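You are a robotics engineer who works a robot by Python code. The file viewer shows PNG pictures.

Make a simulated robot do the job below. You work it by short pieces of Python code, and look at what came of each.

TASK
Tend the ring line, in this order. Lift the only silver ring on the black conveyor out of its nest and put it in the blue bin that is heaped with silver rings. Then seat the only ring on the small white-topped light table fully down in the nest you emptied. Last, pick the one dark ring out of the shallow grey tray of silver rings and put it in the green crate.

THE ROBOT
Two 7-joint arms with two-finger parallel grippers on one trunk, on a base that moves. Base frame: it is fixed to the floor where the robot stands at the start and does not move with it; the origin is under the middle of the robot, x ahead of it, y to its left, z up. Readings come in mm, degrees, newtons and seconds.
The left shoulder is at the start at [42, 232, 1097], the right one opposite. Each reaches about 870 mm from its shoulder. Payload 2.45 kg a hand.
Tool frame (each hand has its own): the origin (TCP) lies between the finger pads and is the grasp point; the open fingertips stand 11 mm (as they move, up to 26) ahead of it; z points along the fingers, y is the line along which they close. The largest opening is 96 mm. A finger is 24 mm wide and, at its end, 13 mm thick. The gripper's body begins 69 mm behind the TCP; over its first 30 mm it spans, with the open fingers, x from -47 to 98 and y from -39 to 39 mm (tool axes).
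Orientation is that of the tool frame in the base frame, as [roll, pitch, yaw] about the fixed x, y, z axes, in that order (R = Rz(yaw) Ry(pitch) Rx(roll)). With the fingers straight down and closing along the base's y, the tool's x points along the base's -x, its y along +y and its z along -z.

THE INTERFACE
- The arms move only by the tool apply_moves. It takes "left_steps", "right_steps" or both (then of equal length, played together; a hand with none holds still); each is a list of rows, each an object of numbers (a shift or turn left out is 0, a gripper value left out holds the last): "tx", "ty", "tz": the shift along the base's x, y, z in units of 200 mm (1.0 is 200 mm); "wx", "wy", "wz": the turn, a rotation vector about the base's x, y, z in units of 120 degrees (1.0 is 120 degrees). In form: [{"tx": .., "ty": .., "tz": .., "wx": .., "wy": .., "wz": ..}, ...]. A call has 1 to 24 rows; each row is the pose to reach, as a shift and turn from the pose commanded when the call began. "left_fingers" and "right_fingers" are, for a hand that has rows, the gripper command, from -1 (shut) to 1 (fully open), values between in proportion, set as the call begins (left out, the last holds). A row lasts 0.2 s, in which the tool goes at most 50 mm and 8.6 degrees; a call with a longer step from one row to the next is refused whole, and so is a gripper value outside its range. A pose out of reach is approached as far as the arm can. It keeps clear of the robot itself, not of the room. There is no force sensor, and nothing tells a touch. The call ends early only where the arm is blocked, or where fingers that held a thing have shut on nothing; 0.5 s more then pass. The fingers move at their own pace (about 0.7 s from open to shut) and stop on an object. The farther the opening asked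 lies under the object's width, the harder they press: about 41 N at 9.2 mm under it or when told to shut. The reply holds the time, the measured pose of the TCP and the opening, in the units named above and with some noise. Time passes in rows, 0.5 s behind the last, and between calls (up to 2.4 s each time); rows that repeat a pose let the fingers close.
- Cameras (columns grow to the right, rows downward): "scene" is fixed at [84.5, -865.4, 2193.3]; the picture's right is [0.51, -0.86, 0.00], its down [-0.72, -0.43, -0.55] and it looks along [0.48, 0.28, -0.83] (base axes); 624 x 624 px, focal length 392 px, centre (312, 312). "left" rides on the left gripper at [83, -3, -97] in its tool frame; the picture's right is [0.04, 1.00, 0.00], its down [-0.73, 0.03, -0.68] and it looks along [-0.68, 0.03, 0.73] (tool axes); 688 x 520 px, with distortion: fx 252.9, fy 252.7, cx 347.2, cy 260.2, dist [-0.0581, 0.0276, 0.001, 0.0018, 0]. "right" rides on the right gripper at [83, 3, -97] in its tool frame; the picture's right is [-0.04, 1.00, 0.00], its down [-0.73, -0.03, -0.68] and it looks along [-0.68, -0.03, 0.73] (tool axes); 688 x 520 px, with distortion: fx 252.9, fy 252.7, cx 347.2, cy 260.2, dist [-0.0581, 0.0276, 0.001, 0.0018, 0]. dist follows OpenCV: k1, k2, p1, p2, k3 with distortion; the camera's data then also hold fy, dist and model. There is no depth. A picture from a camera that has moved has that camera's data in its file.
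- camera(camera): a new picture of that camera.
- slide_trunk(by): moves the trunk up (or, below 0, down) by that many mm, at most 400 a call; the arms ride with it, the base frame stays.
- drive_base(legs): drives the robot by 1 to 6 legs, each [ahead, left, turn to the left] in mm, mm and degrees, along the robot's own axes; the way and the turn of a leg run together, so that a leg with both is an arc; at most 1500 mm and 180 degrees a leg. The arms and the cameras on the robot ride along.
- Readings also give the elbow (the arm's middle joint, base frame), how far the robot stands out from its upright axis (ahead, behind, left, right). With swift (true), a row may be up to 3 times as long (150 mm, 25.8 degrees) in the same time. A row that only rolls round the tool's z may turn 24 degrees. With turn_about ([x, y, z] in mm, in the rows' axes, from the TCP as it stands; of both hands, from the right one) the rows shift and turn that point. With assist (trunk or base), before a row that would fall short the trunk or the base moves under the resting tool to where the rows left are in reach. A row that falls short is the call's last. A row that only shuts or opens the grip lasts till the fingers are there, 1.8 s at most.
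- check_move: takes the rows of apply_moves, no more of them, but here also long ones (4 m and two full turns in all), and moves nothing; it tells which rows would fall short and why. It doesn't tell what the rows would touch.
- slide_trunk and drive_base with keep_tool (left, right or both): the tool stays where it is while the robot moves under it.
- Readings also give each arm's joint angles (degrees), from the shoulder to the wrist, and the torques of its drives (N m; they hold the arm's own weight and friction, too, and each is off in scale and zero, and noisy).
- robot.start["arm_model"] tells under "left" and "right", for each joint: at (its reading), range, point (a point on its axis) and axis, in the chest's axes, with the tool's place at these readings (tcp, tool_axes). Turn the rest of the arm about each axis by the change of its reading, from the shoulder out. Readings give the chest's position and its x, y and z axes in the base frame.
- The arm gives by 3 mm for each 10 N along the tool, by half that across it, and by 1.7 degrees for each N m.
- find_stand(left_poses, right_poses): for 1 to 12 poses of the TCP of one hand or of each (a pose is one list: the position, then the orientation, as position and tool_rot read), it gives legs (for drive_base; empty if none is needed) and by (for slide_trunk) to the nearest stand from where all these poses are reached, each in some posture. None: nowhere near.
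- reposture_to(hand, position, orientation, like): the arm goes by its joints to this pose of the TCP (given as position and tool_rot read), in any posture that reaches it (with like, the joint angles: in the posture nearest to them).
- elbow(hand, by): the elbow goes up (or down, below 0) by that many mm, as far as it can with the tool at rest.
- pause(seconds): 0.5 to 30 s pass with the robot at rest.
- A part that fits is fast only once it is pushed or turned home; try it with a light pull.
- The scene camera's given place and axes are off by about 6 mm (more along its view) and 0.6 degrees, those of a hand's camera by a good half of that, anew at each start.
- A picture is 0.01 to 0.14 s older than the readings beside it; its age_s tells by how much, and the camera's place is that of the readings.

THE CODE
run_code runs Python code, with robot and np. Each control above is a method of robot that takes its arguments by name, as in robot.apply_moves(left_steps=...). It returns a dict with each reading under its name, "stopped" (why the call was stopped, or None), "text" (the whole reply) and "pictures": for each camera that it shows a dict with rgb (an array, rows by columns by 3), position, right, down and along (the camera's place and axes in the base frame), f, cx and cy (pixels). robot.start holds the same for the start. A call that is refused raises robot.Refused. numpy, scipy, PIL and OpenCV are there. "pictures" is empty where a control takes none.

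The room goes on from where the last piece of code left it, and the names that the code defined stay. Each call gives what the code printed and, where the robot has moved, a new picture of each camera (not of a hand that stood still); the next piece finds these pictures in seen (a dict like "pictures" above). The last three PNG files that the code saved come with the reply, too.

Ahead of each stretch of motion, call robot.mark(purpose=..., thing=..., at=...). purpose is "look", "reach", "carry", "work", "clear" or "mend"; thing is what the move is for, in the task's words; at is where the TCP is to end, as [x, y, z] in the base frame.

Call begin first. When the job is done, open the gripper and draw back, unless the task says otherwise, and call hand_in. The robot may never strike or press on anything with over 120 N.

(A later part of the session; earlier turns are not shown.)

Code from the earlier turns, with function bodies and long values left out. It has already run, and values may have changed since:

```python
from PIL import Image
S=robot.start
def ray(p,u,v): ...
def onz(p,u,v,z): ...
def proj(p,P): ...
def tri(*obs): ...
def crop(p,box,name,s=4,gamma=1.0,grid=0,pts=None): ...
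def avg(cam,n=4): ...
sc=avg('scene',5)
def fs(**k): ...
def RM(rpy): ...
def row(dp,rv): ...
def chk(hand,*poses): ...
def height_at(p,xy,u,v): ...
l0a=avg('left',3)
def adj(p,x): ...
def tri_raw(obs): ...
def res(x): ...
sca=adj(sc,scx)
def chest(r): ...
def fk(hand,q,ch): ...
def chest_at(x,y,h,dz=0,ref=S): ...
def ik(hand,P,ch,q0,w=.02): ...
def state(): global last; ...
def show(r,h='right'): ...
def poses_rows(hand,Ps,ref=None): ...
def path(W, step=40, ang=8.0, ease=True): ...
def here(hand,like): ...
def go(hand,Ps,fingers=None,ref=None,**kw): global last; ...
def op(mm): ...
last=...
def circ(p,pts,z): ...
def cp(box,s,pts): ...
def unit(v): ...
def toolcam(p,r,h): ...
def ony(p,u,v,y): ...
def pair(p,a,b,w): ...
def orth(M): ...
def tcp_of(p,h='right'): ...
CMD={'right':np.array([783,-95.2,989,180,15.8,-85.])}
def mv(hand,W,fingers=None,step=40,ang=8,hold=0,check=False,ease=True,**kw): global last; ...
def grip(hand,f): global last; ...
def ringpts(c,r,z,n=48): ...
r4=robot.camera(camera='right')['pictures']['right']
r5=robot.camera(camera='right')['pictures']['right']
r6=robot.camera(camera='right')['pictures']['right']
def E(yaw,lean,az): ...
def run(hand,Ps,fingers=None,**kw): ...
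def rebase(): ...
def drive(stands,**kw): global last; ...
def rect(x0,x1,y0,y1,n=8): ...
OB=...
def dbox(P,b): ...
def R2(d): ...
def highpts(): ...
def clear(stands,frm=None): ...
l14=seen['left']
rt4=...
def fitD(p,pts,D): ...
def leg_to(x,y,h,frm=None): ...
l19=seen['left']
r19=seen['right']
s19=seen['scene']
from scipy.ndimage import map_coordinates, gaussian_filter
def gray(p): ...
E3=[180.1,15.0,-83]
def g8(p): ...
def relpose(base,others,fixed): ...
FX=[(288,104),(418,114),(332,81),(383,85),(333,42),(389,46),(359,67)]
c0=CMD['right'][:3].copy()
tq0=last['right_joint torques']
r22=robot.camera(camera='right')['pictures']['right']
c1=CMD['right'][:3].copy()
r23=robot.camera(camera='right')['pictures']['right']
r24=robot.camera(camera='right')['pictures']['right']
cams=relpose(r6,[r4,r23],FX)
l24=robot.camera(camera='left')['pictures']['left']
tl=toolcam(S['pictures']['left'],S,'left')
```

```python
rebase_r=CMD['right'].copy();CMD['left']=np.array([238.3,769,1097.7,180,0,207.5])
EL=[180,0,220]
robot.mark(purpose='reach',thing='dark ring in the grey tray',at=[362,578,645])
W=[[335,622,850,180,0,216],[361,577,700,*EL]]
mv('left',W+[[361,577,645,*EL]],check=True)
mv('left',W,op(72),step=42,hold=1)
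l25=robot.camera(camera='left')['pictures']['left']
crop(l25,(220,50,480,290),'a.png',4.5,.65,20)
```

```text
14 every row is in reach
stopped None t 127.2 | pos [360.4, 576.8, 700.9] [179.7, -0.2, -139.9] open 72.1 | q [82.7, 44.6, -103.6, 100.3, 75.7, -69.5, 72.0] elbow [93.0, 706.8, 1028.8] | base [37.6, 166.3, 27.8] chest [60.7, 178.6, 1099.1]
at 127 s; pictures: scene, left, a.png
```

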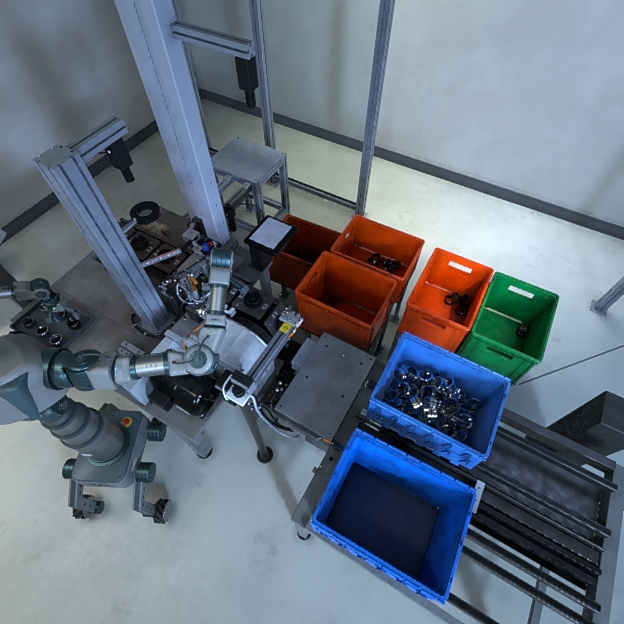

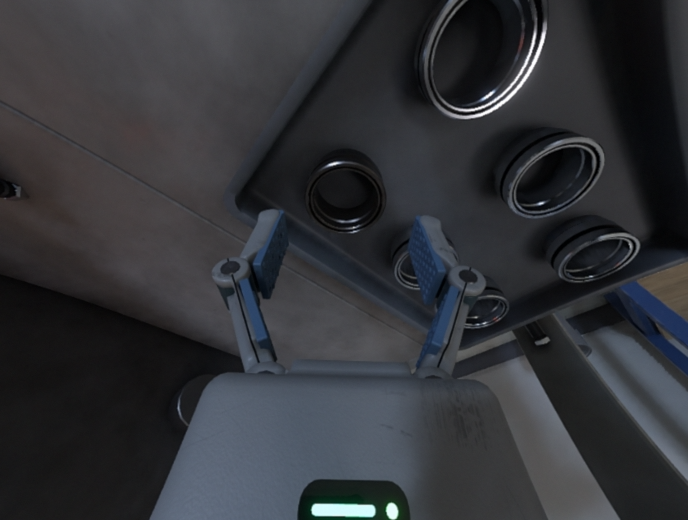

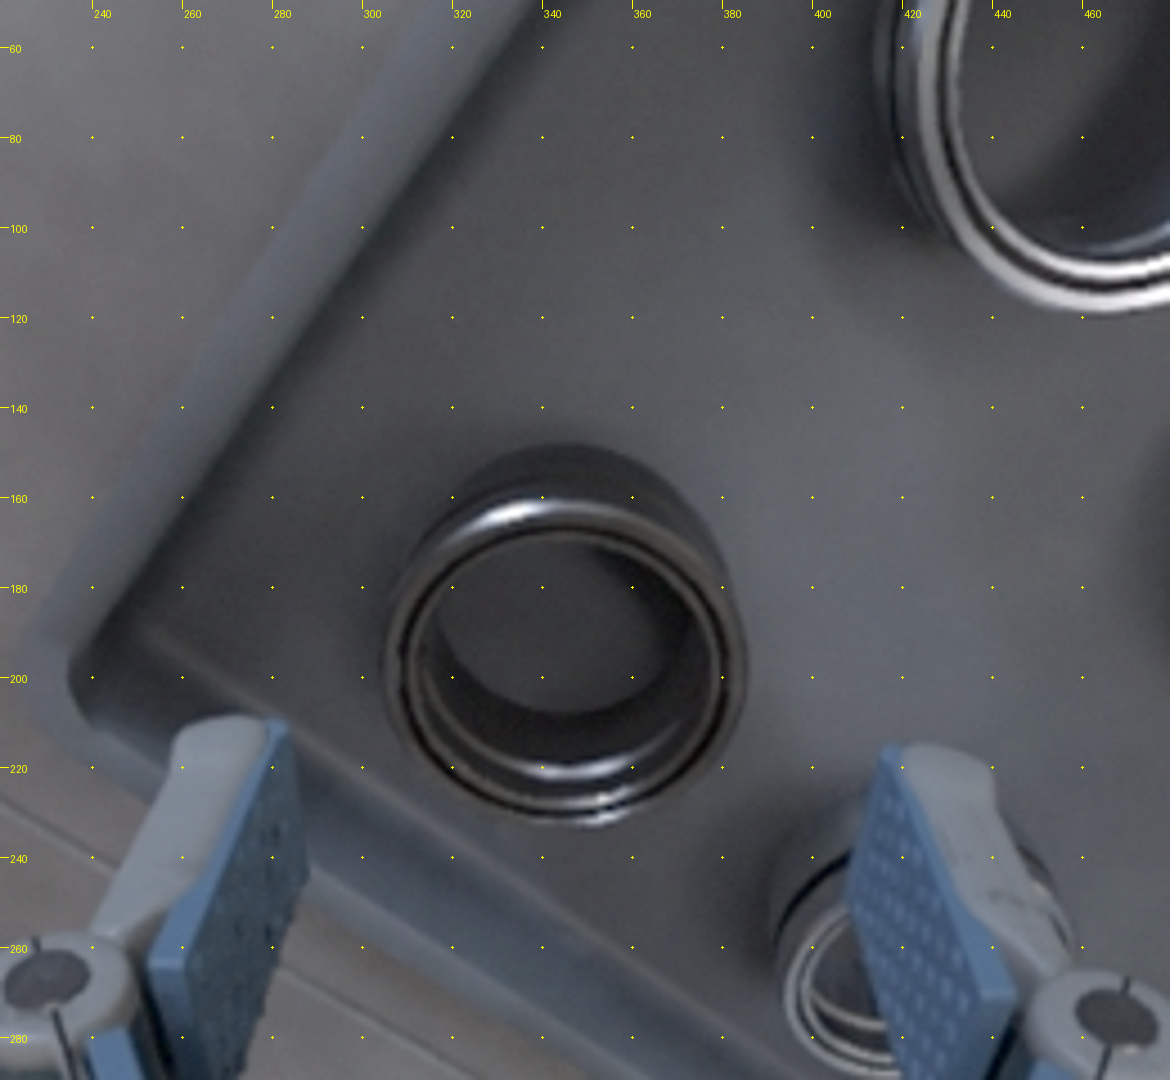

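```python
B=(220,50,480,290)
rt25=cp(B,4.5,[(384,665),(405,585),(470,522),(565,498),(660,524),(725,590),(749,675),(725,755),(660,810),(570,826),(475,805),(408,745)])
for z in (632,636,640,644): print(z,circ(l25,rt25,z))
c=fitD(l25,rt25,54.5);t,R=tcp_of(l25,'left');print(c,t,R.T@(c-t))
uv=proj(l25,c)[0];print(tri((l25,*uv),(l24,229.7,101.5),(l0a,433.5,30.5)))
print('wall',[onz(l25,u,v,c[2]-4).round() for u,v in [(236,195),(280,128),(300,255)]])
o,d=ray(l25,345,148);k=np.linalg.norm(c[:2]-o[:2])-27;print('ring base z',(o+d*k/np.linalg.norm(d[:2]))[2])
print('pad',pair(tl,(283,210),(416.5,215.5),72),pair(tl,(288.5,242),(407.5,248),72))
```

```text
632 (array([370.4, 582.9]), np.float64(60.5), 0.45)
636 (array([368.7, 581.4]), np.float64(59.0), 0.44)
640 (array([367. , 579.9]), np.float64(57.6), 0.43)
644 (array([365.4, 578.4]), np.float64(56.2), 0.42)
[363.5        576.7        648.51111111] [361.23960905 575.54351493 702.44660963] [-2.78188015 -0.84605719 53.91688191]
(array([363. , 577.9, 644.5]), [2.0, 2.0, 0.2])
wall [array([412., 519., 645.]), array([355., 519., 645.]), array([427., 584., 645.])]
ring base z 625.1636638872463
pad (array([ 10. , -34.6,  19.7]), array([ 9.6, 37.4, 19.5])) (array([-13.2, -34.6,  21.2]), array([-14.2,  37.4,  20.4]))
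at 127 s; pictures: none, as the robot has not moved
```

```python
G3=CMD['left'][:3]+RM(EL).apply([-1.3,-2.2,47.5]);print(G3)
mv('left',[[*(G3+[0,0,22]),*EL],[*G3,*EL]],step=16)
if not last['stopped']: grip('left',-1)
l26=robot.camera(camera='left')['pictures']['left']
crop(l26,(220,80,480,320),'a.png',4.5,.65,20)
```

```text
[363.40999052 576.15032612 652.5       ]
stopped None t 128.3 | pos [360.6, 575.2, 652.8] [179.7, -0.3, -139.9] open 72.1 | q [77.7, 41.9, -104.3, 94.7, 72.7, -65.5, 70.9] elbow [101.3, 694.0, 1003.6] | base [37.5, 166.3, 27.8] chest [60.8, 178.7, 1099.1]
stopped None t 129.5 | pos [360.3, 575.4, 652.7] [-180.0, -0.3, -139.9] open 53.9 | q [78.6, 41.9, -105.7, 94.7, 73.4, -64.3, 71.0] elbow [101.0, 698.5, 1010.0] | base [37.6, 166.4, 27.8] chest [60.7, 178.5, 1099.3]
at 130 s; pictures: scene, left, a.png
```

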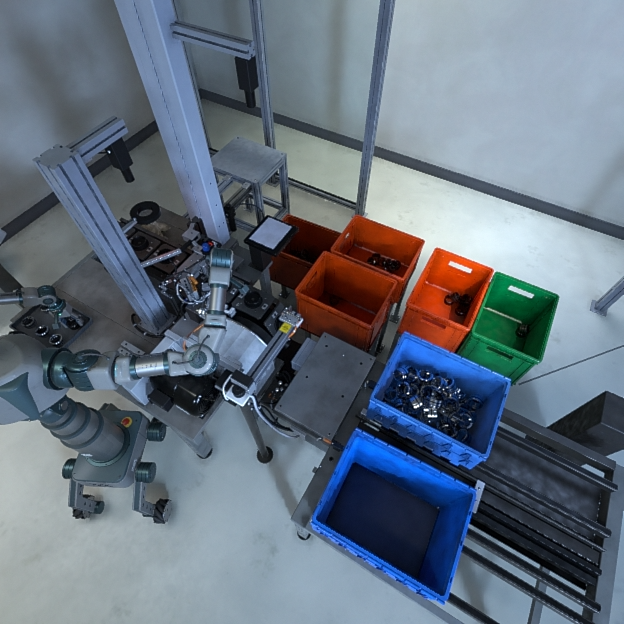

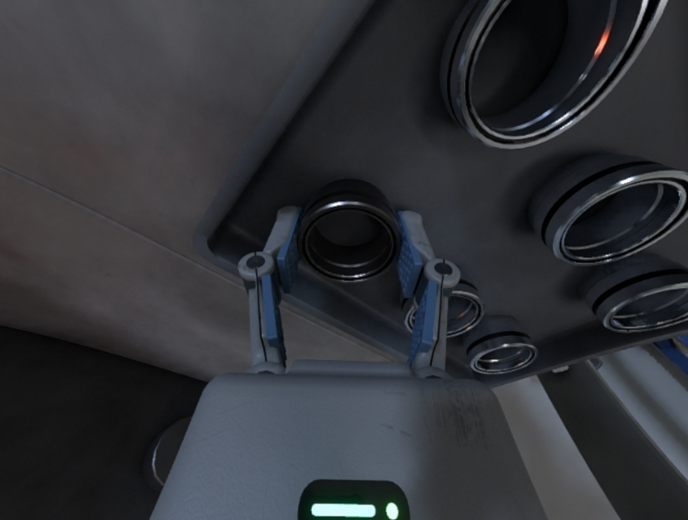

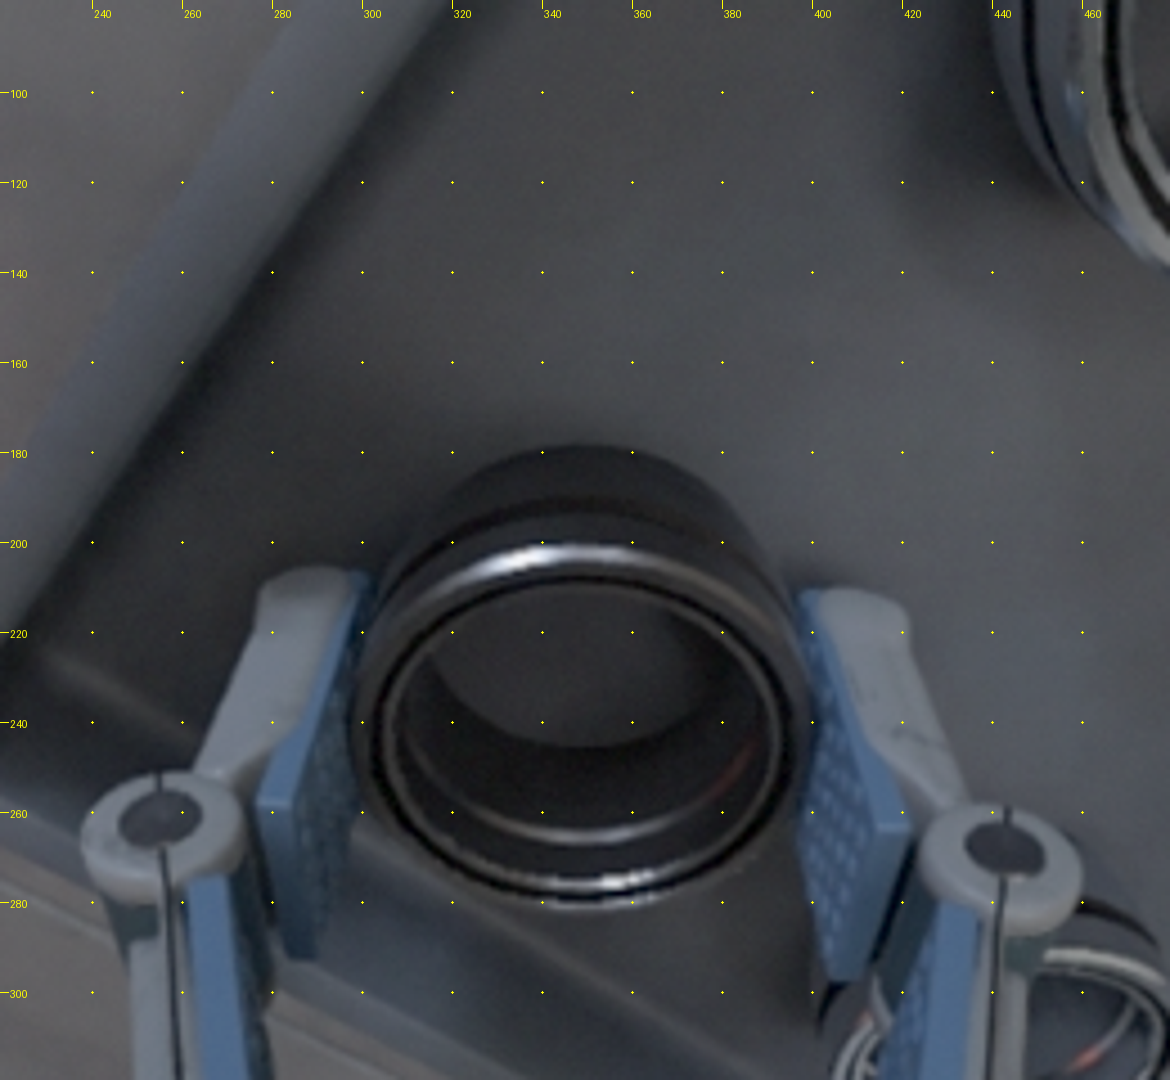

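```python
o,d=ray(sca,500,314.5);print('floor edge',o+d*(1548-o[0])/d[0]);o,d=ray(l14,396,287);print('floor corner',o+d*(1205-o[0])/d[0],'rim',onz(l14,407,343,728),onz(l14,406,245,728),onz(l14,338,323,728),'leg',onz(l14,424,173,0))
robot.mark(purpose='carry',thing='dark ring from the tray to the green crate',at=[1380,-1170,490])
mv('left',[[*(G3+[0,0,50]),*EL],[325,620,860,*EL],[290,660,1030,180,0,212]],step=40)
l27=robot.camera(camera='left')['pictures']['left']
OB['gleg']=(1530,1610,-1385,-1305)
GS=(1610,-1700,92)
clear([(-210,160,28),(-350,-800,42),(-230,-2200,68),(1200,-2270,88),(1580,-2150,92),GS])
print();clear([(-210,160,28),(-350,-900,42),(-100,-2300,68),(1380,-2230,105),GS])
print();clear([(-210,160,28),(-350,-900,42),(-100,-2300,68),(1380,-2250,115),(1680,-1720,112)])
for gs in (GS,(1680,-1720,112)):
  for P in ([1380,-1165,495,180,0,270],[1380,-1140,495,180,10,270],[1400,-1160,495,180,5,285]):
    q,e=ik('left',P,chest_at(*gs),[78,42,-105,60,73,-64,70]);f=fk('left',q,chest_at(*gs))[2]
    print(q.round(),round(e,1),f[1].round(),f[3].round(),f[5].round(),'rim gap',min(np.hypot(*((f[3]+(f[5]-f[3])*t)[1:]-[-1310,728])) for t in np.linspace(0,1,50)).round())
```

```text
floor edge [ 1548.         -1158.34145902   482.69925104]
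floor corner [ 1205.         -1285.3971031    482.44772035] rim [ 1183.92154566 -1307.19797933   728.        ] [ 1557.59912722 -1027.7193741    728.        ] [ 1186.27251526 -1027.0498442    728.        ] leg [ 1544.78582045 -1300.94901732     0.        ]
stopped None t 132.2 | pos [288.9, 659.8, 1032.3] [-179.9, -0.1, -147.9] open 53.9 | q [111.9, 62.8, -86.1, 107.8, 102.8, -104.7, 51.5] elbow [-14.6, 732.3, 1155.1] | base [37.5, 166.3, 27.8] chest [60.7, 178.4, 1102.1]
(-210, 160, 28) [-221.7, 110.2, 0.2] {'leg': 63}
(-350, -800, 42) [-667.0, -707.8, 14.0] {'rack': 157, 'leg': 115}
(-230, -2200, 68) [-1087.3, -909.1, 26.0] {'rack': 149}
(1200, -2270, 88) [230.0, -1420.5, 20.0] {}
(1580, -2150, 92) [120.0, -380.1, 4.0] {'box': 152, 'hipost3': 21}
(1610, -1700, 92) [448.7, -45.7, 0.0] {'box': 135, 'green': 101, 'gleg': 62, 'hipost3': 21}

(-210, 160, 28) [-221.7, 110.2, 0.2] {'leg': 63}
(-350, -900, 42) [-724.5, -790.0, 14.0] {'rack': 154, 'leg': 114}
(-100, -2300, 68) [-1012.1, -1016.5, 26.0] {'rack': 77}
(1380, -2230, 105) [161.9, -1489.2, 37.0] {}
(1610, -1700, 92) [491.2, -306.5, -13.0] {'box': 0, 'rack': 191, 'green': 101, 'gleg': 62, 'hipost3': 115}

(-210, 160, 28) [-221.7, 110.2, 0.2] {'leg': 63}
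(-350, -900, 42) [-724.5, -790.0, 14.0] {'rack': 154, 'leg': 114}
(-100, -2300, 68) [-1012.1, -1016.5, 26.0] {'rack': 77}
(1380, -2250, 115) [11.4, -1498.0, 47.0] {}
(1680, -1720, 112) [366.5, -486.5, -3.0] {'box': 21, 'green': 148, 'gleg': 81}
[  61.   18. -101.   42.   81.  -52.   28.] 0.0 [ 1377. -1666.  1098.] [ 1290. -1396.   902.] [ 1380. -1165.   702.] rim gap 75.0
[  62.   20. -105.   46.   74.  -42.   37.] 0.0 [ 1377. -1666.  1098.] [ 1281. -1396.   906.] [ 1380. -1176.   698.] rim gap 71.0
[  62.   18. -104.   47.   75.  -48.   53.] 0.0 [ 1377. -1666.  1098.] [ 1290. -1394.   904.] [ 1405. -1177.   701.] rim gap 71.0
[ 60.  -7. -90.  11.  76. -46.   1.] 44.9 [ 1449. -1767.  1098.] [ 1417. -1487.   900.] [ 1387. -1228.   718.] rim gap 39.0
[ 60.  -7. -90.  11.  76. -37.   1.] 42.5 [ 1449. -1767.  1098.] [ 1417. -1489.   897.] [ 1387. -1232.   711.] rim gap 32.0
[ 60.  -9. -93.  11.  75. -43.  19.] 37.4 [ 1449. -1767.  1098.] [ 1428. -1488.   898.] [ 1408. -1229.   713.] rim gap 35.0
at 132 s; pictures: scene, left
```

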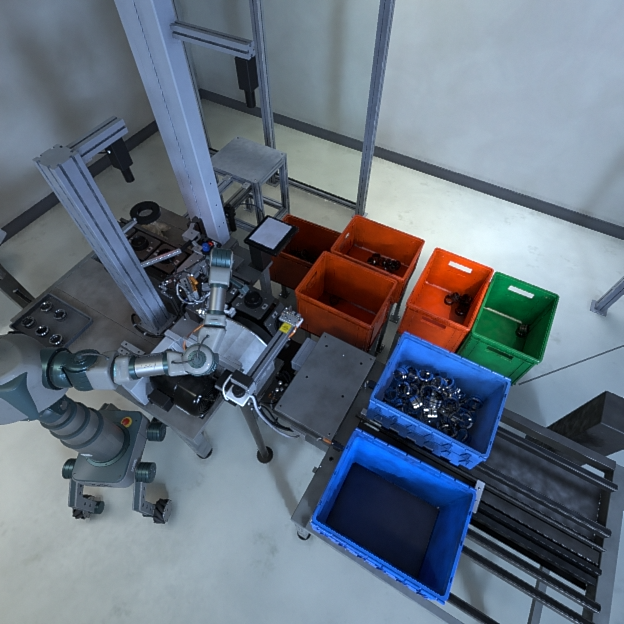

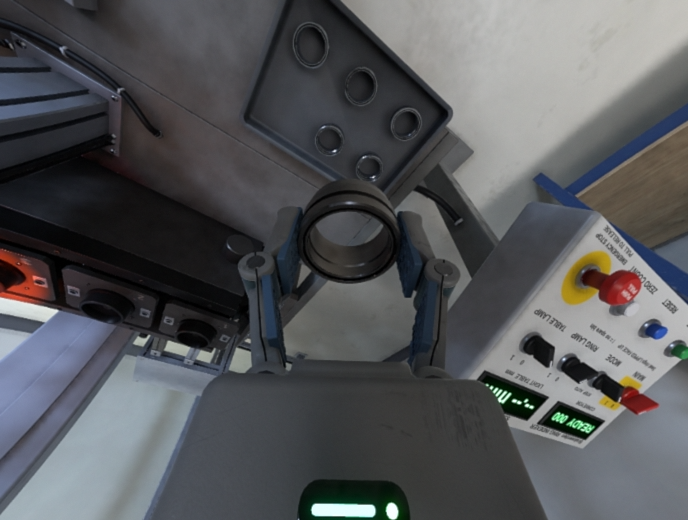

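```python
OB['gleg']=(1505,1600,-1350,-1260)
GS=(1535,-1685,93)
clear([(-210,160,28),(-400,-1290,45),(70,-2350,82),(1535,-2200,95),GS]);print()
clear([(-230,150,28),(-400,-1310,40),(70,-2330,85),(1540,-2200,97),GS])
```

```text
(-210, 160, 28) [-221.7, 110.2, 0.2] {'leg': 63}
(-400, -1290, 45) [-1019.0, -1056.4, 17.0] {'rack': 185, 'leg': 117}
(70, -2350, 82) [-751.9, -909.3, 37.0] {'rack': 69}
(1535, -2200, 95) [188.7, -1463.7, 13.0] {'box': 191, 'hipost3': 87}
(1535, -1685, 93) [513.8, -35.9, -2.0] {'box': 69, 'green': 89, 'gleg': 76, 'hipost3': 87}

(-230, 150, 28) [-244.0, 110.8, 0.2] {'leg': 63}
(-400, -1310, 40) [-959.1, -1117.4, 12.0] {'rack': 175, 'leg': 127}
(70, -2330, 85) [-705.7, -911.1, 45.0] {'rack': 84}
(1540, -2200, 97) [104.5, -1474.7, 12.0] {'box': 198, 'hipost3': 97}
(1535, -1685, 93) [513.6, -39.9, -4.0] {'box': 65, 'green': 89, 'gleg': 76, 'hipost3': 98}
at 132 s; pictures: none, as the robot has not moved
```

```python
ST=[(-230,150,28),(-440,-1310,42),(60,-2370,86),(1545,-2210,96),(1540,-1685,93)]
clear(ST)
for s in ST:
    drive([s])
    if last['stopped'] or last['left_opening']<50: break
show(last,'left')
```

```text
(-230, 150, 28) [-244.0, 110.8, 0.2] {'leg': 63}
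(-440, -1310, 42) [-1012.0, -1078.2, 14.0] {'leg': 133}
(60, -2370, 86) [-751.9, -936.9, 44.0] {'rack': 117}
(1545, -2210, 96) [134.2, -1489.5, 10.0] {'hipost3': 85}
(1540, -1685, 93) [523.8, -36.2, -3.0] {'box': 73, 'green': 89, 'gleg': 76, 'hipost3': 85}
[[-244.0, 110.8, 0.2]]
stopped None t 134.6 | pos [381.9, -164.8, 1044.0] [-180.0, 15.1, -83.0] open 64.7 | q [77.9, 86.4, -45.4, 85.7, -78.2, 110.6, 114.8] elbow [113.1, -316.6, 1109.7] | base [-231.5, 150.6, 27.7] chest [-209.2, 161.2, 1101.7]
[505.0, 304.0, 593.0, 691.0]
[[-1008.4, -1082.3, 14.3]]
stopped None t 142.4 | pos [241.1, -1457.9, 1043.6] [180.0, 15.1, -68.1] open 64.7 | q [78.0, 86.4, -45.4, 85.8, -78.1, 110.7, 114.8] elbow [21.3, -1670.0, 1108.6] | base [-433.5, -1312.2, 42.1] chest [-412.7, -1292.8, 1101.9]
[505.0, 303.0, 593.0, 691.0]
[[-753.5, -929.2, 43.9]]
stopped None t 149.0 | pos [679.3, -1998.1, 1044.7] [-180.0, 15.2, -23.5] open 64.7 | q [78.0, 86.4, -45.4, 85.7, -78.1, 110.7, 114.8] elbow [672.9, -2306.4, 1108.4] | base [94.7, -2363.1, 87.0] chest [97.2, -2339.6, 1101.3]
[505.0, 313.0, 593.0, 691.0]
[[115.2, -1455.3, 9.0]]
stopped None t 156.4 | pos [2058.1, -1751.9, 1044.5] [180.0, 14.9, -14.3] open 64.7 | q [78.0, 86.4, -45.3, 86.0, -78.1, 110.7, 115.1] elbow [2100.6, -2054.9, 1109.3] | base [1542.2, -2208.6, 96.5] chest [1540.9, -2181.0, 1102.4]
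[505.0, 312.0, 593.0, 690.0]
[[522.1, -41.2, -3.5]]
stopped None t 159.8 | pos [2087.0, -1257.9, 1044.4] [-179.9, 15.2, -18.0] open 64.7 | q [77.9, 86.4, -45.4, 85.7, -78.1, 110.6, 114.8] elbow [2106.9, -1562.3, 1105.6] | base [1541.8, -1678.4, 92.6] chest [1542.2, -1655.3, 1100.5]
[505.0, 293.0, 593.0, 691.0]
stopped None t 159.8 | pos [1200.8, -1243.5, 1033.3] [-179.9, 0.0, -82.6] open 53.9 | q [112.0, 62.8, -86.0, 107.8, 102.8, -104.7, 51.6] elbow [1010.3, -1488.0, 1154.2] | base [1541.8, -1678.4, 92.6] chest [1542.2, -1655.3, 1100.5]
at 160 s; pictures: scene, right, left
```

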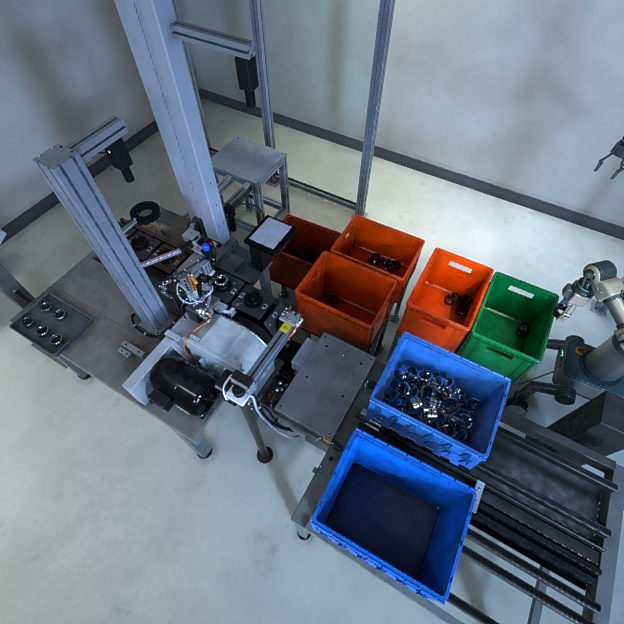

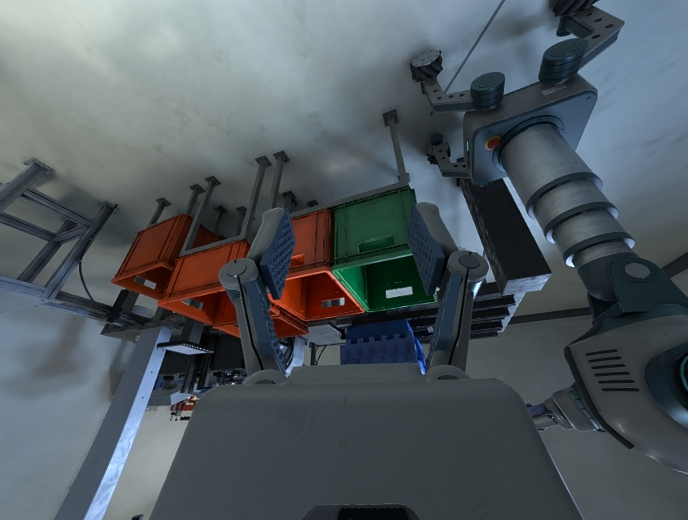

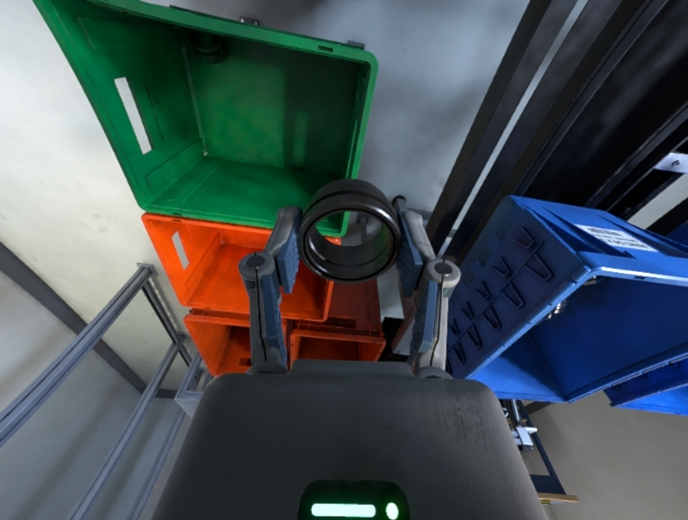

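```python
l28=seen['left'];r28=seen['right'];s28=seen['scene']
print('rim',tri((l28,143,210),(sca,496,272),(l14,406,245)),tri((l28,375,57),(l14,407,343),(sca,540,361)))
print('floor',onz(l28,207,156,482),onz(l28,340,174,482),onz(l28,207,50,500),tri((l28,207,156),(sca,481,306.5)))
EG=[180,0,277.4];print(CMD['left'])
W=[[1335,-1165,820,*EG],[1365,-1150,600,*EG],[1365,-1150,517,*EG]]
mv('left',W,check=True)
q=last['left_joint angles']
for P in W:
    q,e=ik('left',P,chest(last),q);f=fk('left',q,chest(last))[2]
    print(q.round(),round(e,1),f[3].round(),f[5].round(),'rim gap',min(np.hypot(*((f[3]+(f[5]-f[3])*t)[1:]-[-1310,728])) for t in np.linspace(0,1,50)).round())
crop(l28,(100,0,400,250),'a.png',3.8,.6,20)
```

```text
rim (array([ 1558.2, -1026.9,   733.6]), [6.6, 7.3, 2.9]) (array([ 1181.9, -1313.2,   732.3]), [5.1, 7.1, 9.8])
floor [ 1534.06545524 -1034.95913366   482.        ] [ 1187.41680545 -1040.0242536    482.        ] [ 1483.81520961 -1258.44896995   500.        ] (array([ 1514.3, -1053. ,   521.7]), [0.3, 0.3])
[ 1200.8 -1243.5  1033.3   180.1     0.    277.4]
16 every row is in reach
[ 91.  40. -95.  95.  85. -82.  60.] 0.0 [ 1103. -1378.  1073.] [ 1335. -1165.  1027.] rim gap 323.0
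[  71.   24. -101.   67.   76.  -62.   54.] 0.0 [ 1185. -1363.   960.] [ 1365. -1150.   807.] rim gap 157.0
[  63.   15. -101.   47.   77.  -55.   44.] 0.0 [ 1237. -1373.   911.] [ 1365. -1150.   724.] rim gap 100.0
at 160 s; pictures: scene, a.png
```

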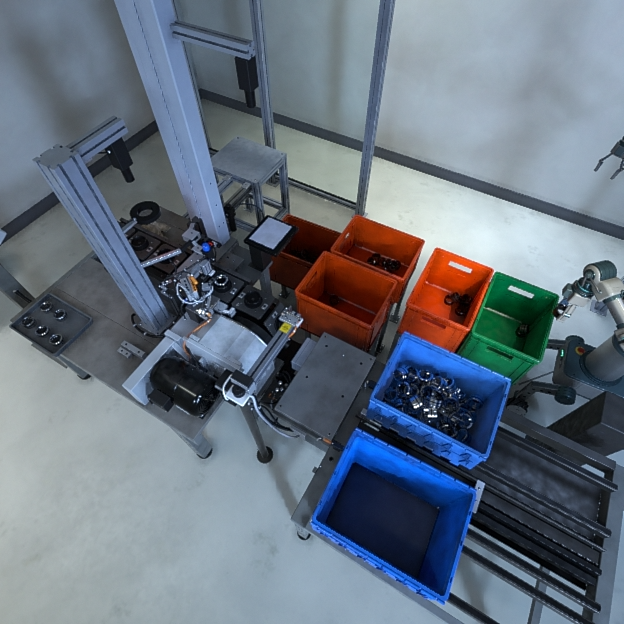

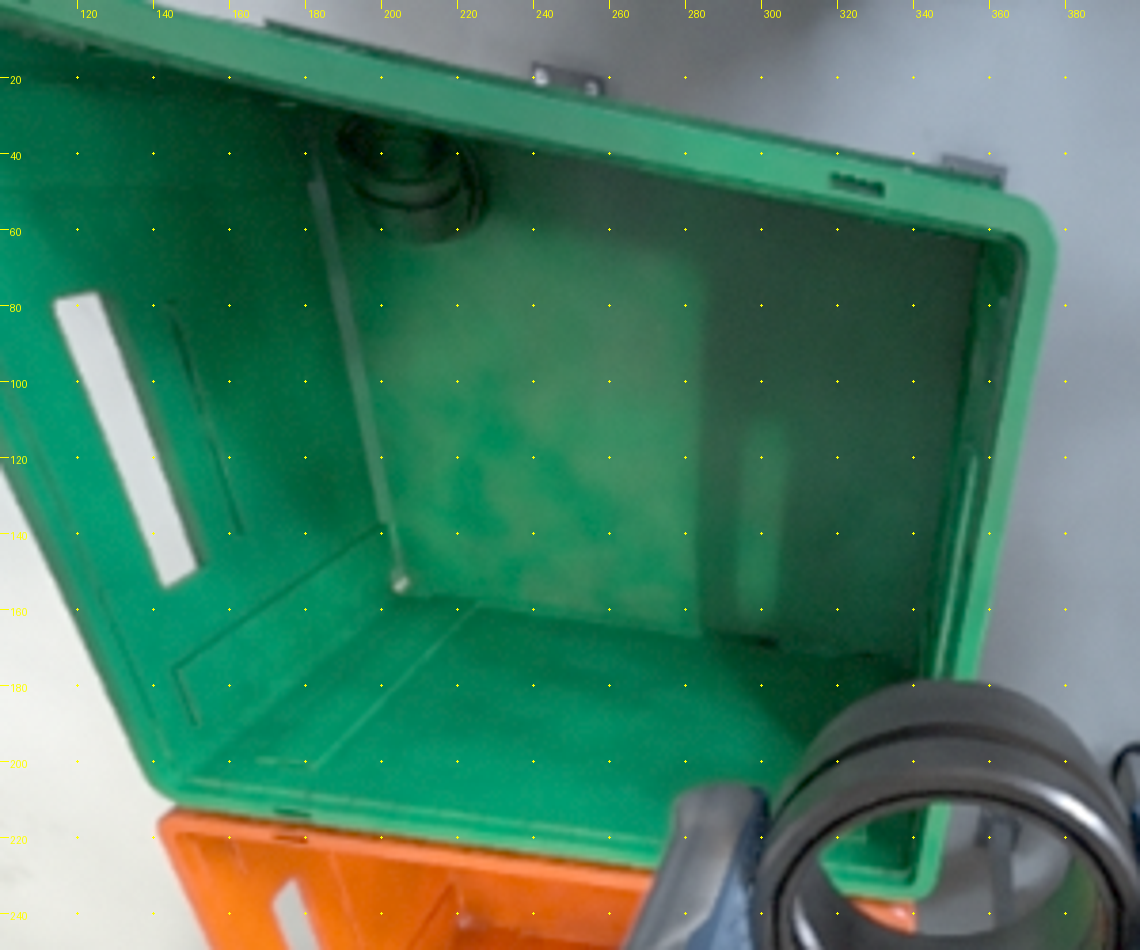

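```python
robot.mark(purpose='carry',thing='dark ring into the green crate',at=[1365,-1150,525])
mv('left',[[1335,-1165,820,*EG],[1365,-1150,565,*EG]],step=42,hold=1)
l29=robot.camera(camera='left')['pictures']['left'];r29=robot.camera(camera='right')['pictures']['right']
crop(l29,(0,60,688,400),'a.png',1.8,.6,40)
crop(r29,(310,170,490,380),'b.png',5,.7,20)
```

```text
stopped None t 163.1 | pos [1365.2, -1149.7, 563.0] [-179.9, 0.1, -82.6] open 53.9 | q [68.6, 21.5, -102.7, 61.9, 75.9, -58.4, 52.0] elbow [1195.6, -1366.3, 944.7] | base [1541.9, -1678.5, 92.6] chest [1542.3, -1653.4, 1102.2]
at 163 s; pictures: scene, left, a.png, b.png
```

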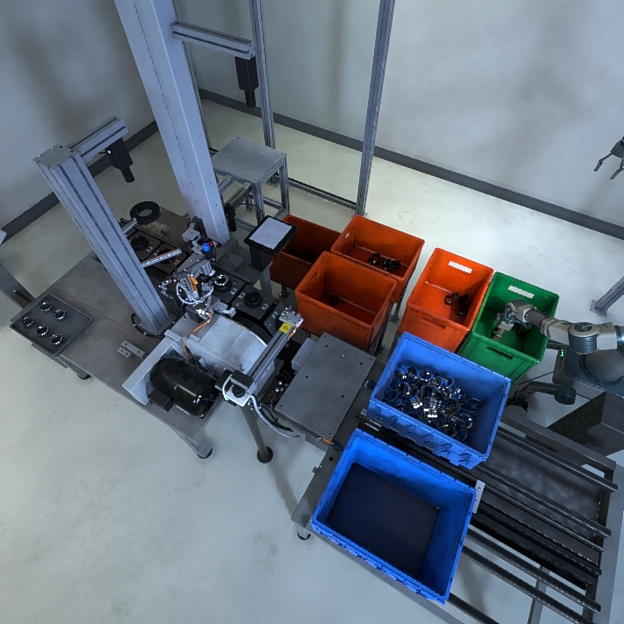

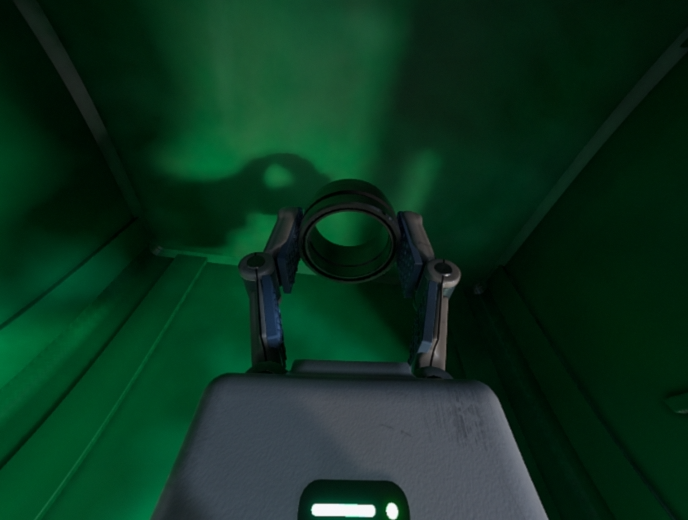

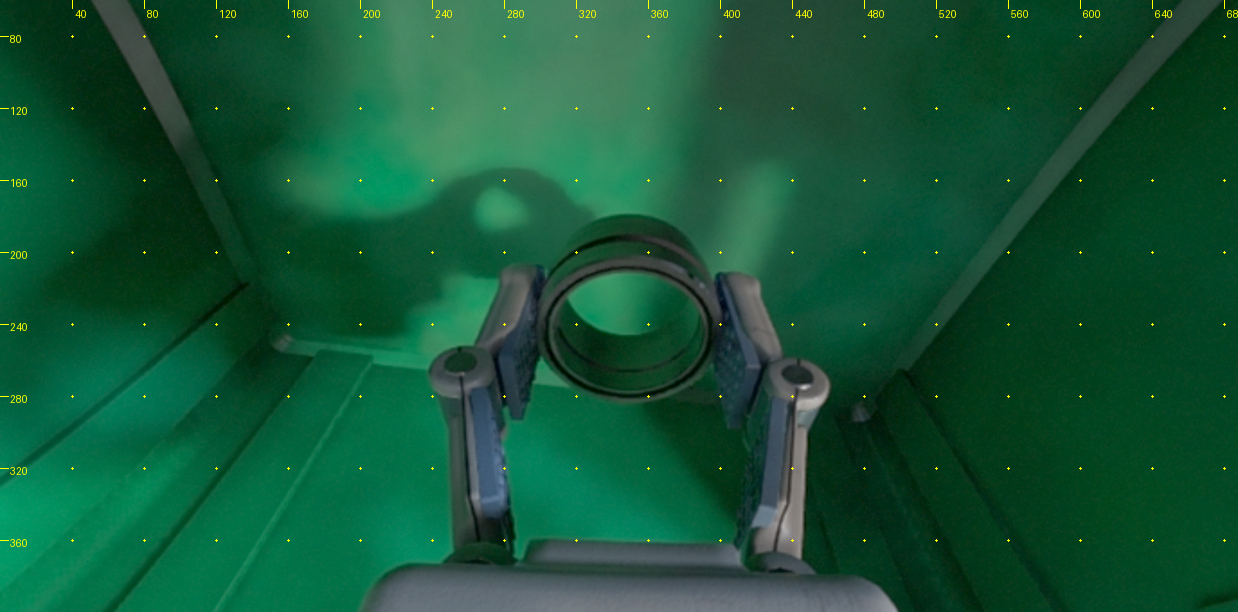

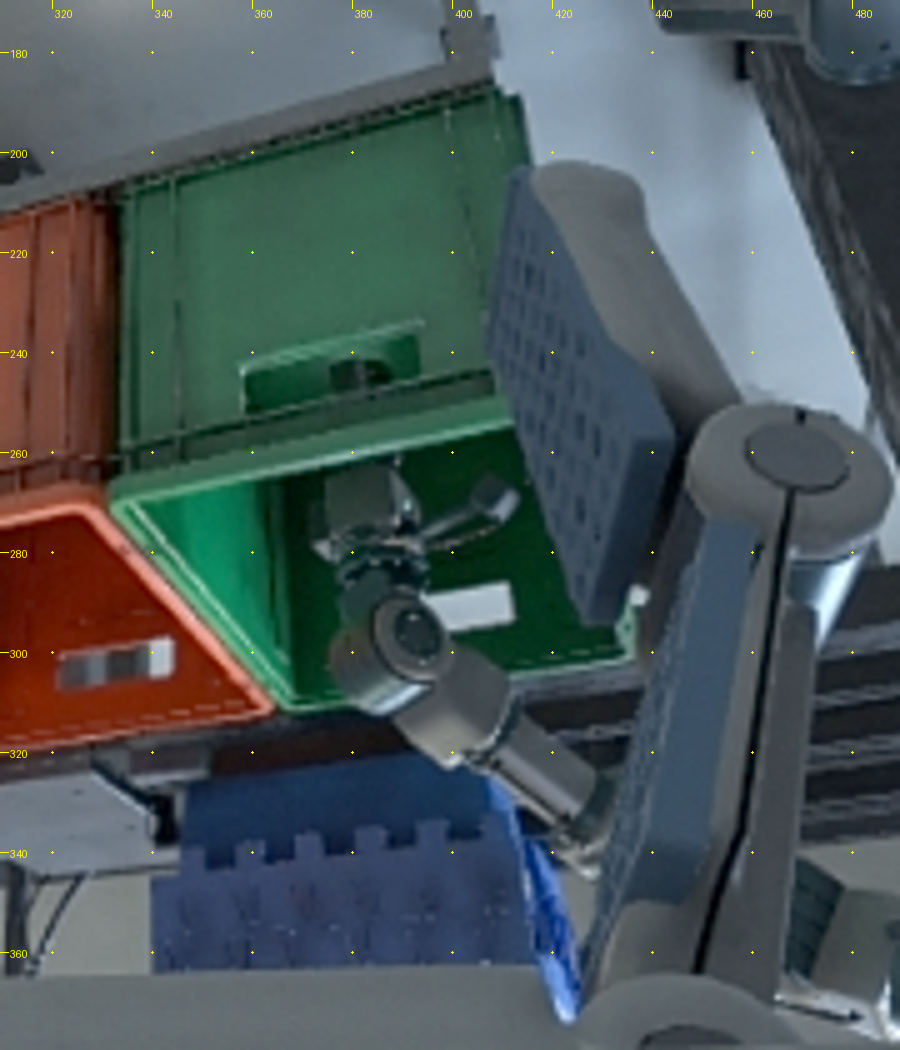

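```python
print(tri((l29,157,250.5),(l28,205,153)),tri((l29,206,258),(l28,225,158.5)),tri((l29,137,217),(l28,201,137)),tri((l29,424,153),(l28,301,109)))
print(tcp_of(l29,'left')[0])
B=(220,80,480,320)
rt26=cp(B,4.5,[(355,740),(385,640),(470,568),(580,543),(690,572),(770,640),(808,745),(770,840),(690,892),(585,910),(470,888),(390,830)])
c=fitD(l26,rt26,54.5);o,d=ray(l26,348,178);k=np.linalg.norm(c[:2]-o[:2])-27;print(c,(o+d*k/np.linalg.norm(d[:2]))[2],tcp_of(l26,'left')[0])
```

```text
(array([ 1545.8, -1036.2,   467.4]), [1.0, 1.0]) (array([ 1500.3, -1025.3,   458.8]), [2.1, 2.1]) (array([ 1547.5, -1078.1,   469.9]), [2.1, 2.1]) (array([ 1303.4, -1170.3,   446.6]), [1.7, 1.7])
[ 1365.75589348 -1150.92227003   564.13345379]
[362.5        578.         646.99347409] 620.5259788821086 [360.36795255 574.67952174 653.90082323]
at 163 s; pictures: none, as the robot has not moved
```

```python
P=[1365,-1148,496,*EG]
q,e=ik('left',P,chest(last),last['left_joint angles']);f=fk('left',q,chest(last))[2]
print(e,'rim gap',min(np.hypot(*((f[3]+(f[5]-f[3])*t)[1:]-[-1305,732])) for t in np.linspace(0,1,50)).round(),chk('left',P))
robot.mark(purpose='carry',thing='dark ring onto the floor of the green crate',at=P[:3])
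tq0=last['left_joint torques']
mv('left',[P],step=16)
l30=robot.camera(camera='left')['pictures']['left'];r30=robot.camera(camera='right')['pictures']['right'];print(tq0,last['left_joint torques'])
crop(l30,(100,120,600,400),'a.png',2.4,.6,20)
crop(r30,(310,170,490,380),'b.png',5,.7,20)
```

```text
0.01569171226507616 rim gap 81.0 every row is in reach
stopped None t 164.5 | pos [1365.6, -1148.1, 495.2] [-179.9, 0.0, -82.6] open 53.9 | q [60.6, 12.2, -100.0, 40.7, 77.8, -52.9, 40.4] elbow [1251.0, -1374.8, 897.6] | base [1541.9, -1678.5, 92.6] chest [1542.7, -1653.6, 1102.2]
[21.77, 0.63, 6.97, 2.55, 0.11, -0.05, -0.12] [21.2, 0.04, 4.52, 2.59, 0.02, 0.16, -0.06]
at 165 s; pictures: scene, left, a.png, b.png
```

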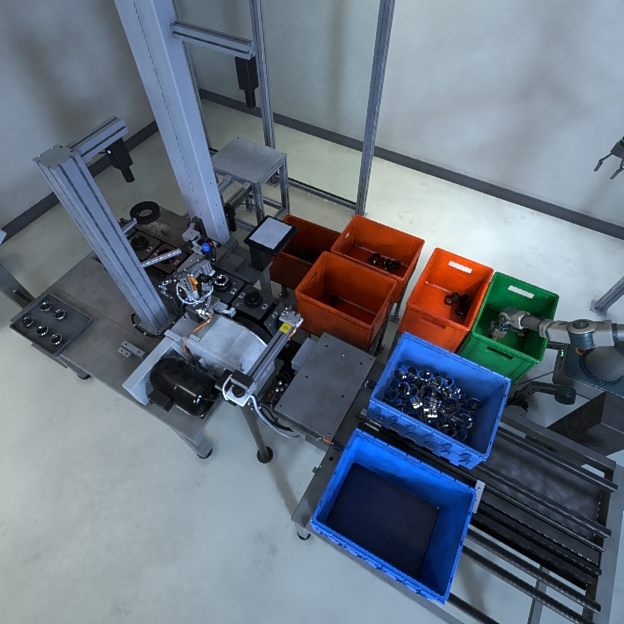

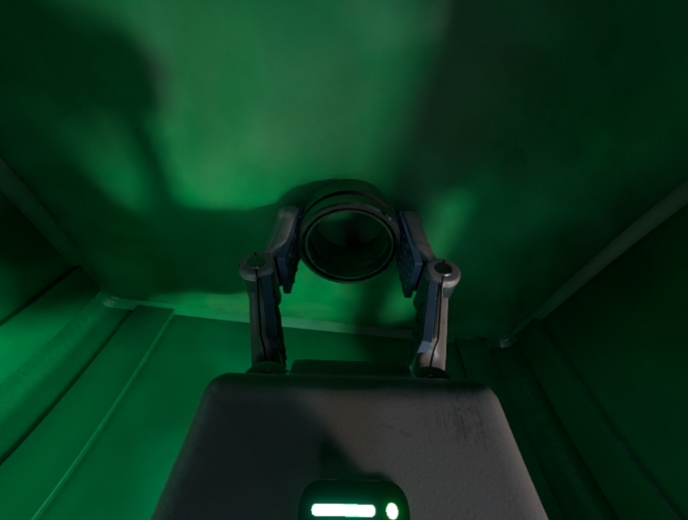

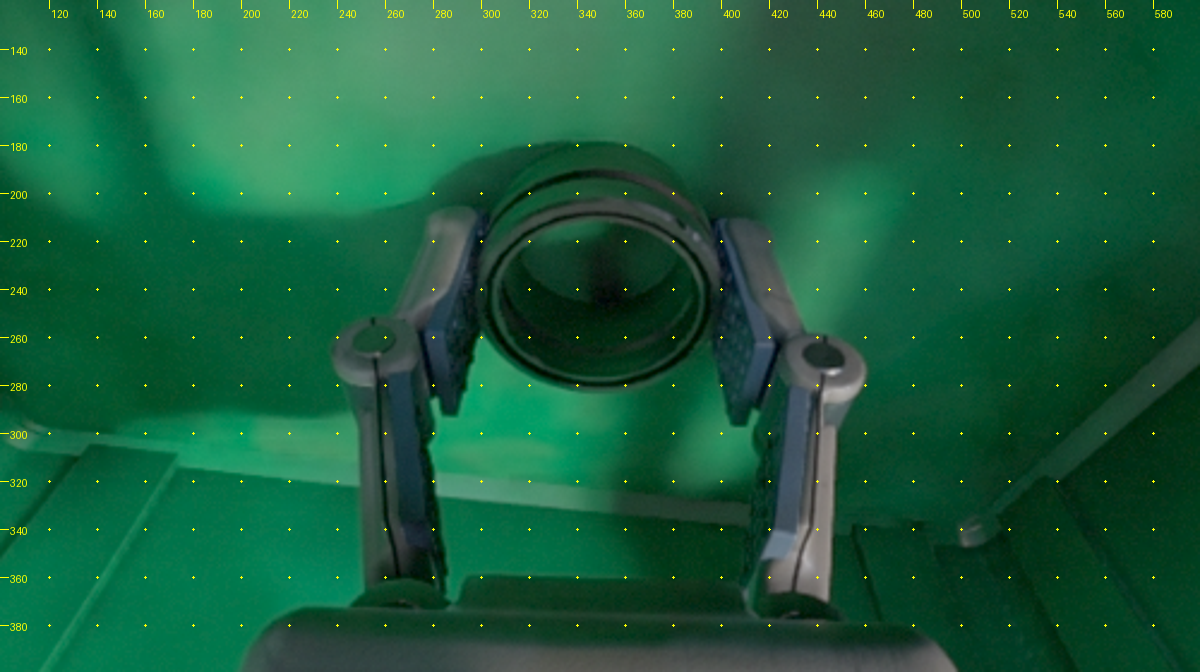

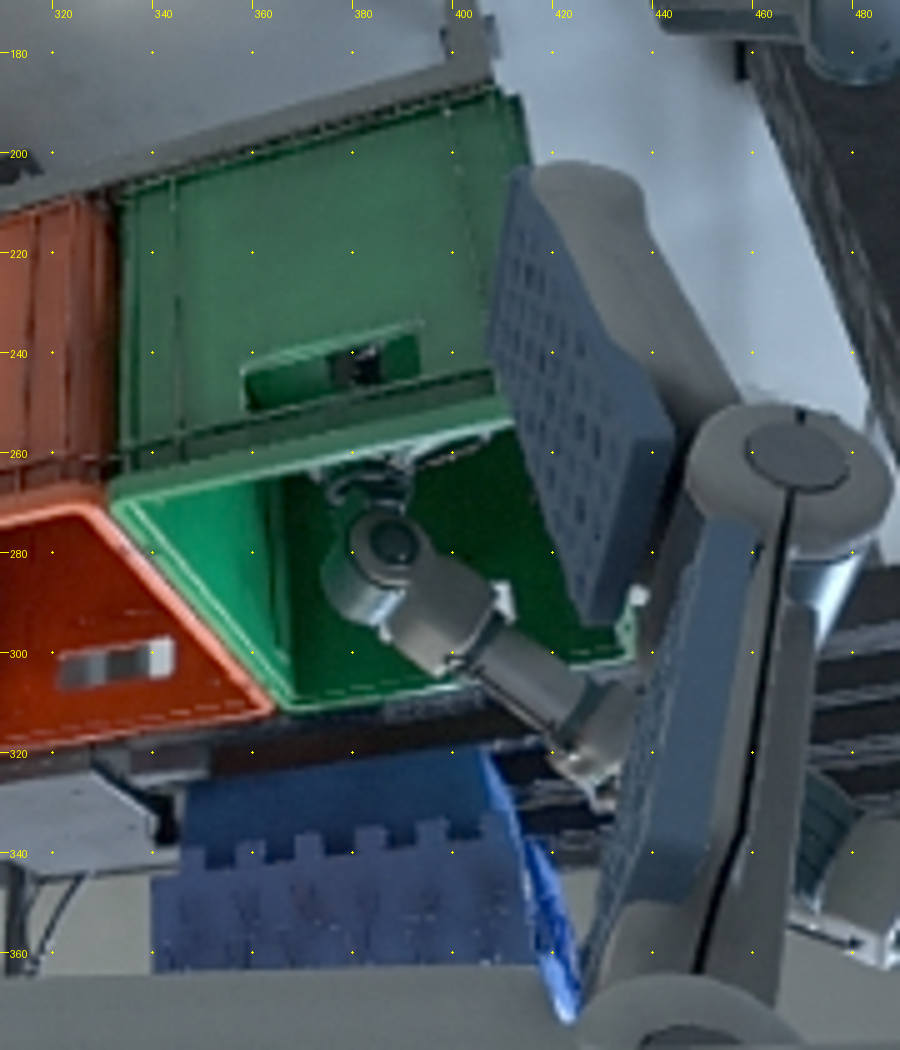

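```python
robot.mark(purpose='clear',thing='dark ring in the green crate',at=[1330,-1230,950])
grip('left',1)
l31=robot.camera(camera='left')['pictures']['left']
mv('left',[[1362,-1152,730,*EG],[1330,-1230,950,*EG]],step=42)
l32=robot.camera(camera='left')['pictures']['left'];s32=robot.camera(camera='scene')['pictures']['scene']
crop(l31,(200,120,500,340),'a.png',3,.6,20)
dif=np.abs(gaussian_filter(gray(s32),.8)-gaussian_filter(gray(sc),.8)*gray(s32)[:150,400:600].mean()/gray(sc)[:150,400:600].mean())
Image.fromarray(np.clip(dif*6,0,255).astype(np.uint8)).resize((1100,1100)).save('b.png')
crop(s32,(170,200,320,320),'c.png',7,.7)
```

```text
stopped None t 165.3 | pos [1365.2, -1147.8, 494.0] [180.0, -0.1, -82.6] open 96.2 | q [60.5, 12.0, -99.9, 40.3, 77.9, -53.0, 40.1] elbow [1253.7, -1376.3, 899.0] | base [1541.9, -1678.5, 92.6] chest [1542.7, -1653.7, 1102.2]
stopped None t 168.4 | pos [1330.9, -1230.4, 948.3] [-179.9, 0.1, -82.6] open 96.2 | q [102.4, 47.5, -88.6, 112.2, 96.4, -93.9, 69.6] elbow [1066.0, -1408.6, 1132.2] | base [1541.9, -1678.5, 92.6] chest [1542.2, -1654.3, 1103.7]
at 168 s; pictures: scene, left, a.png, b.png, c.png
```

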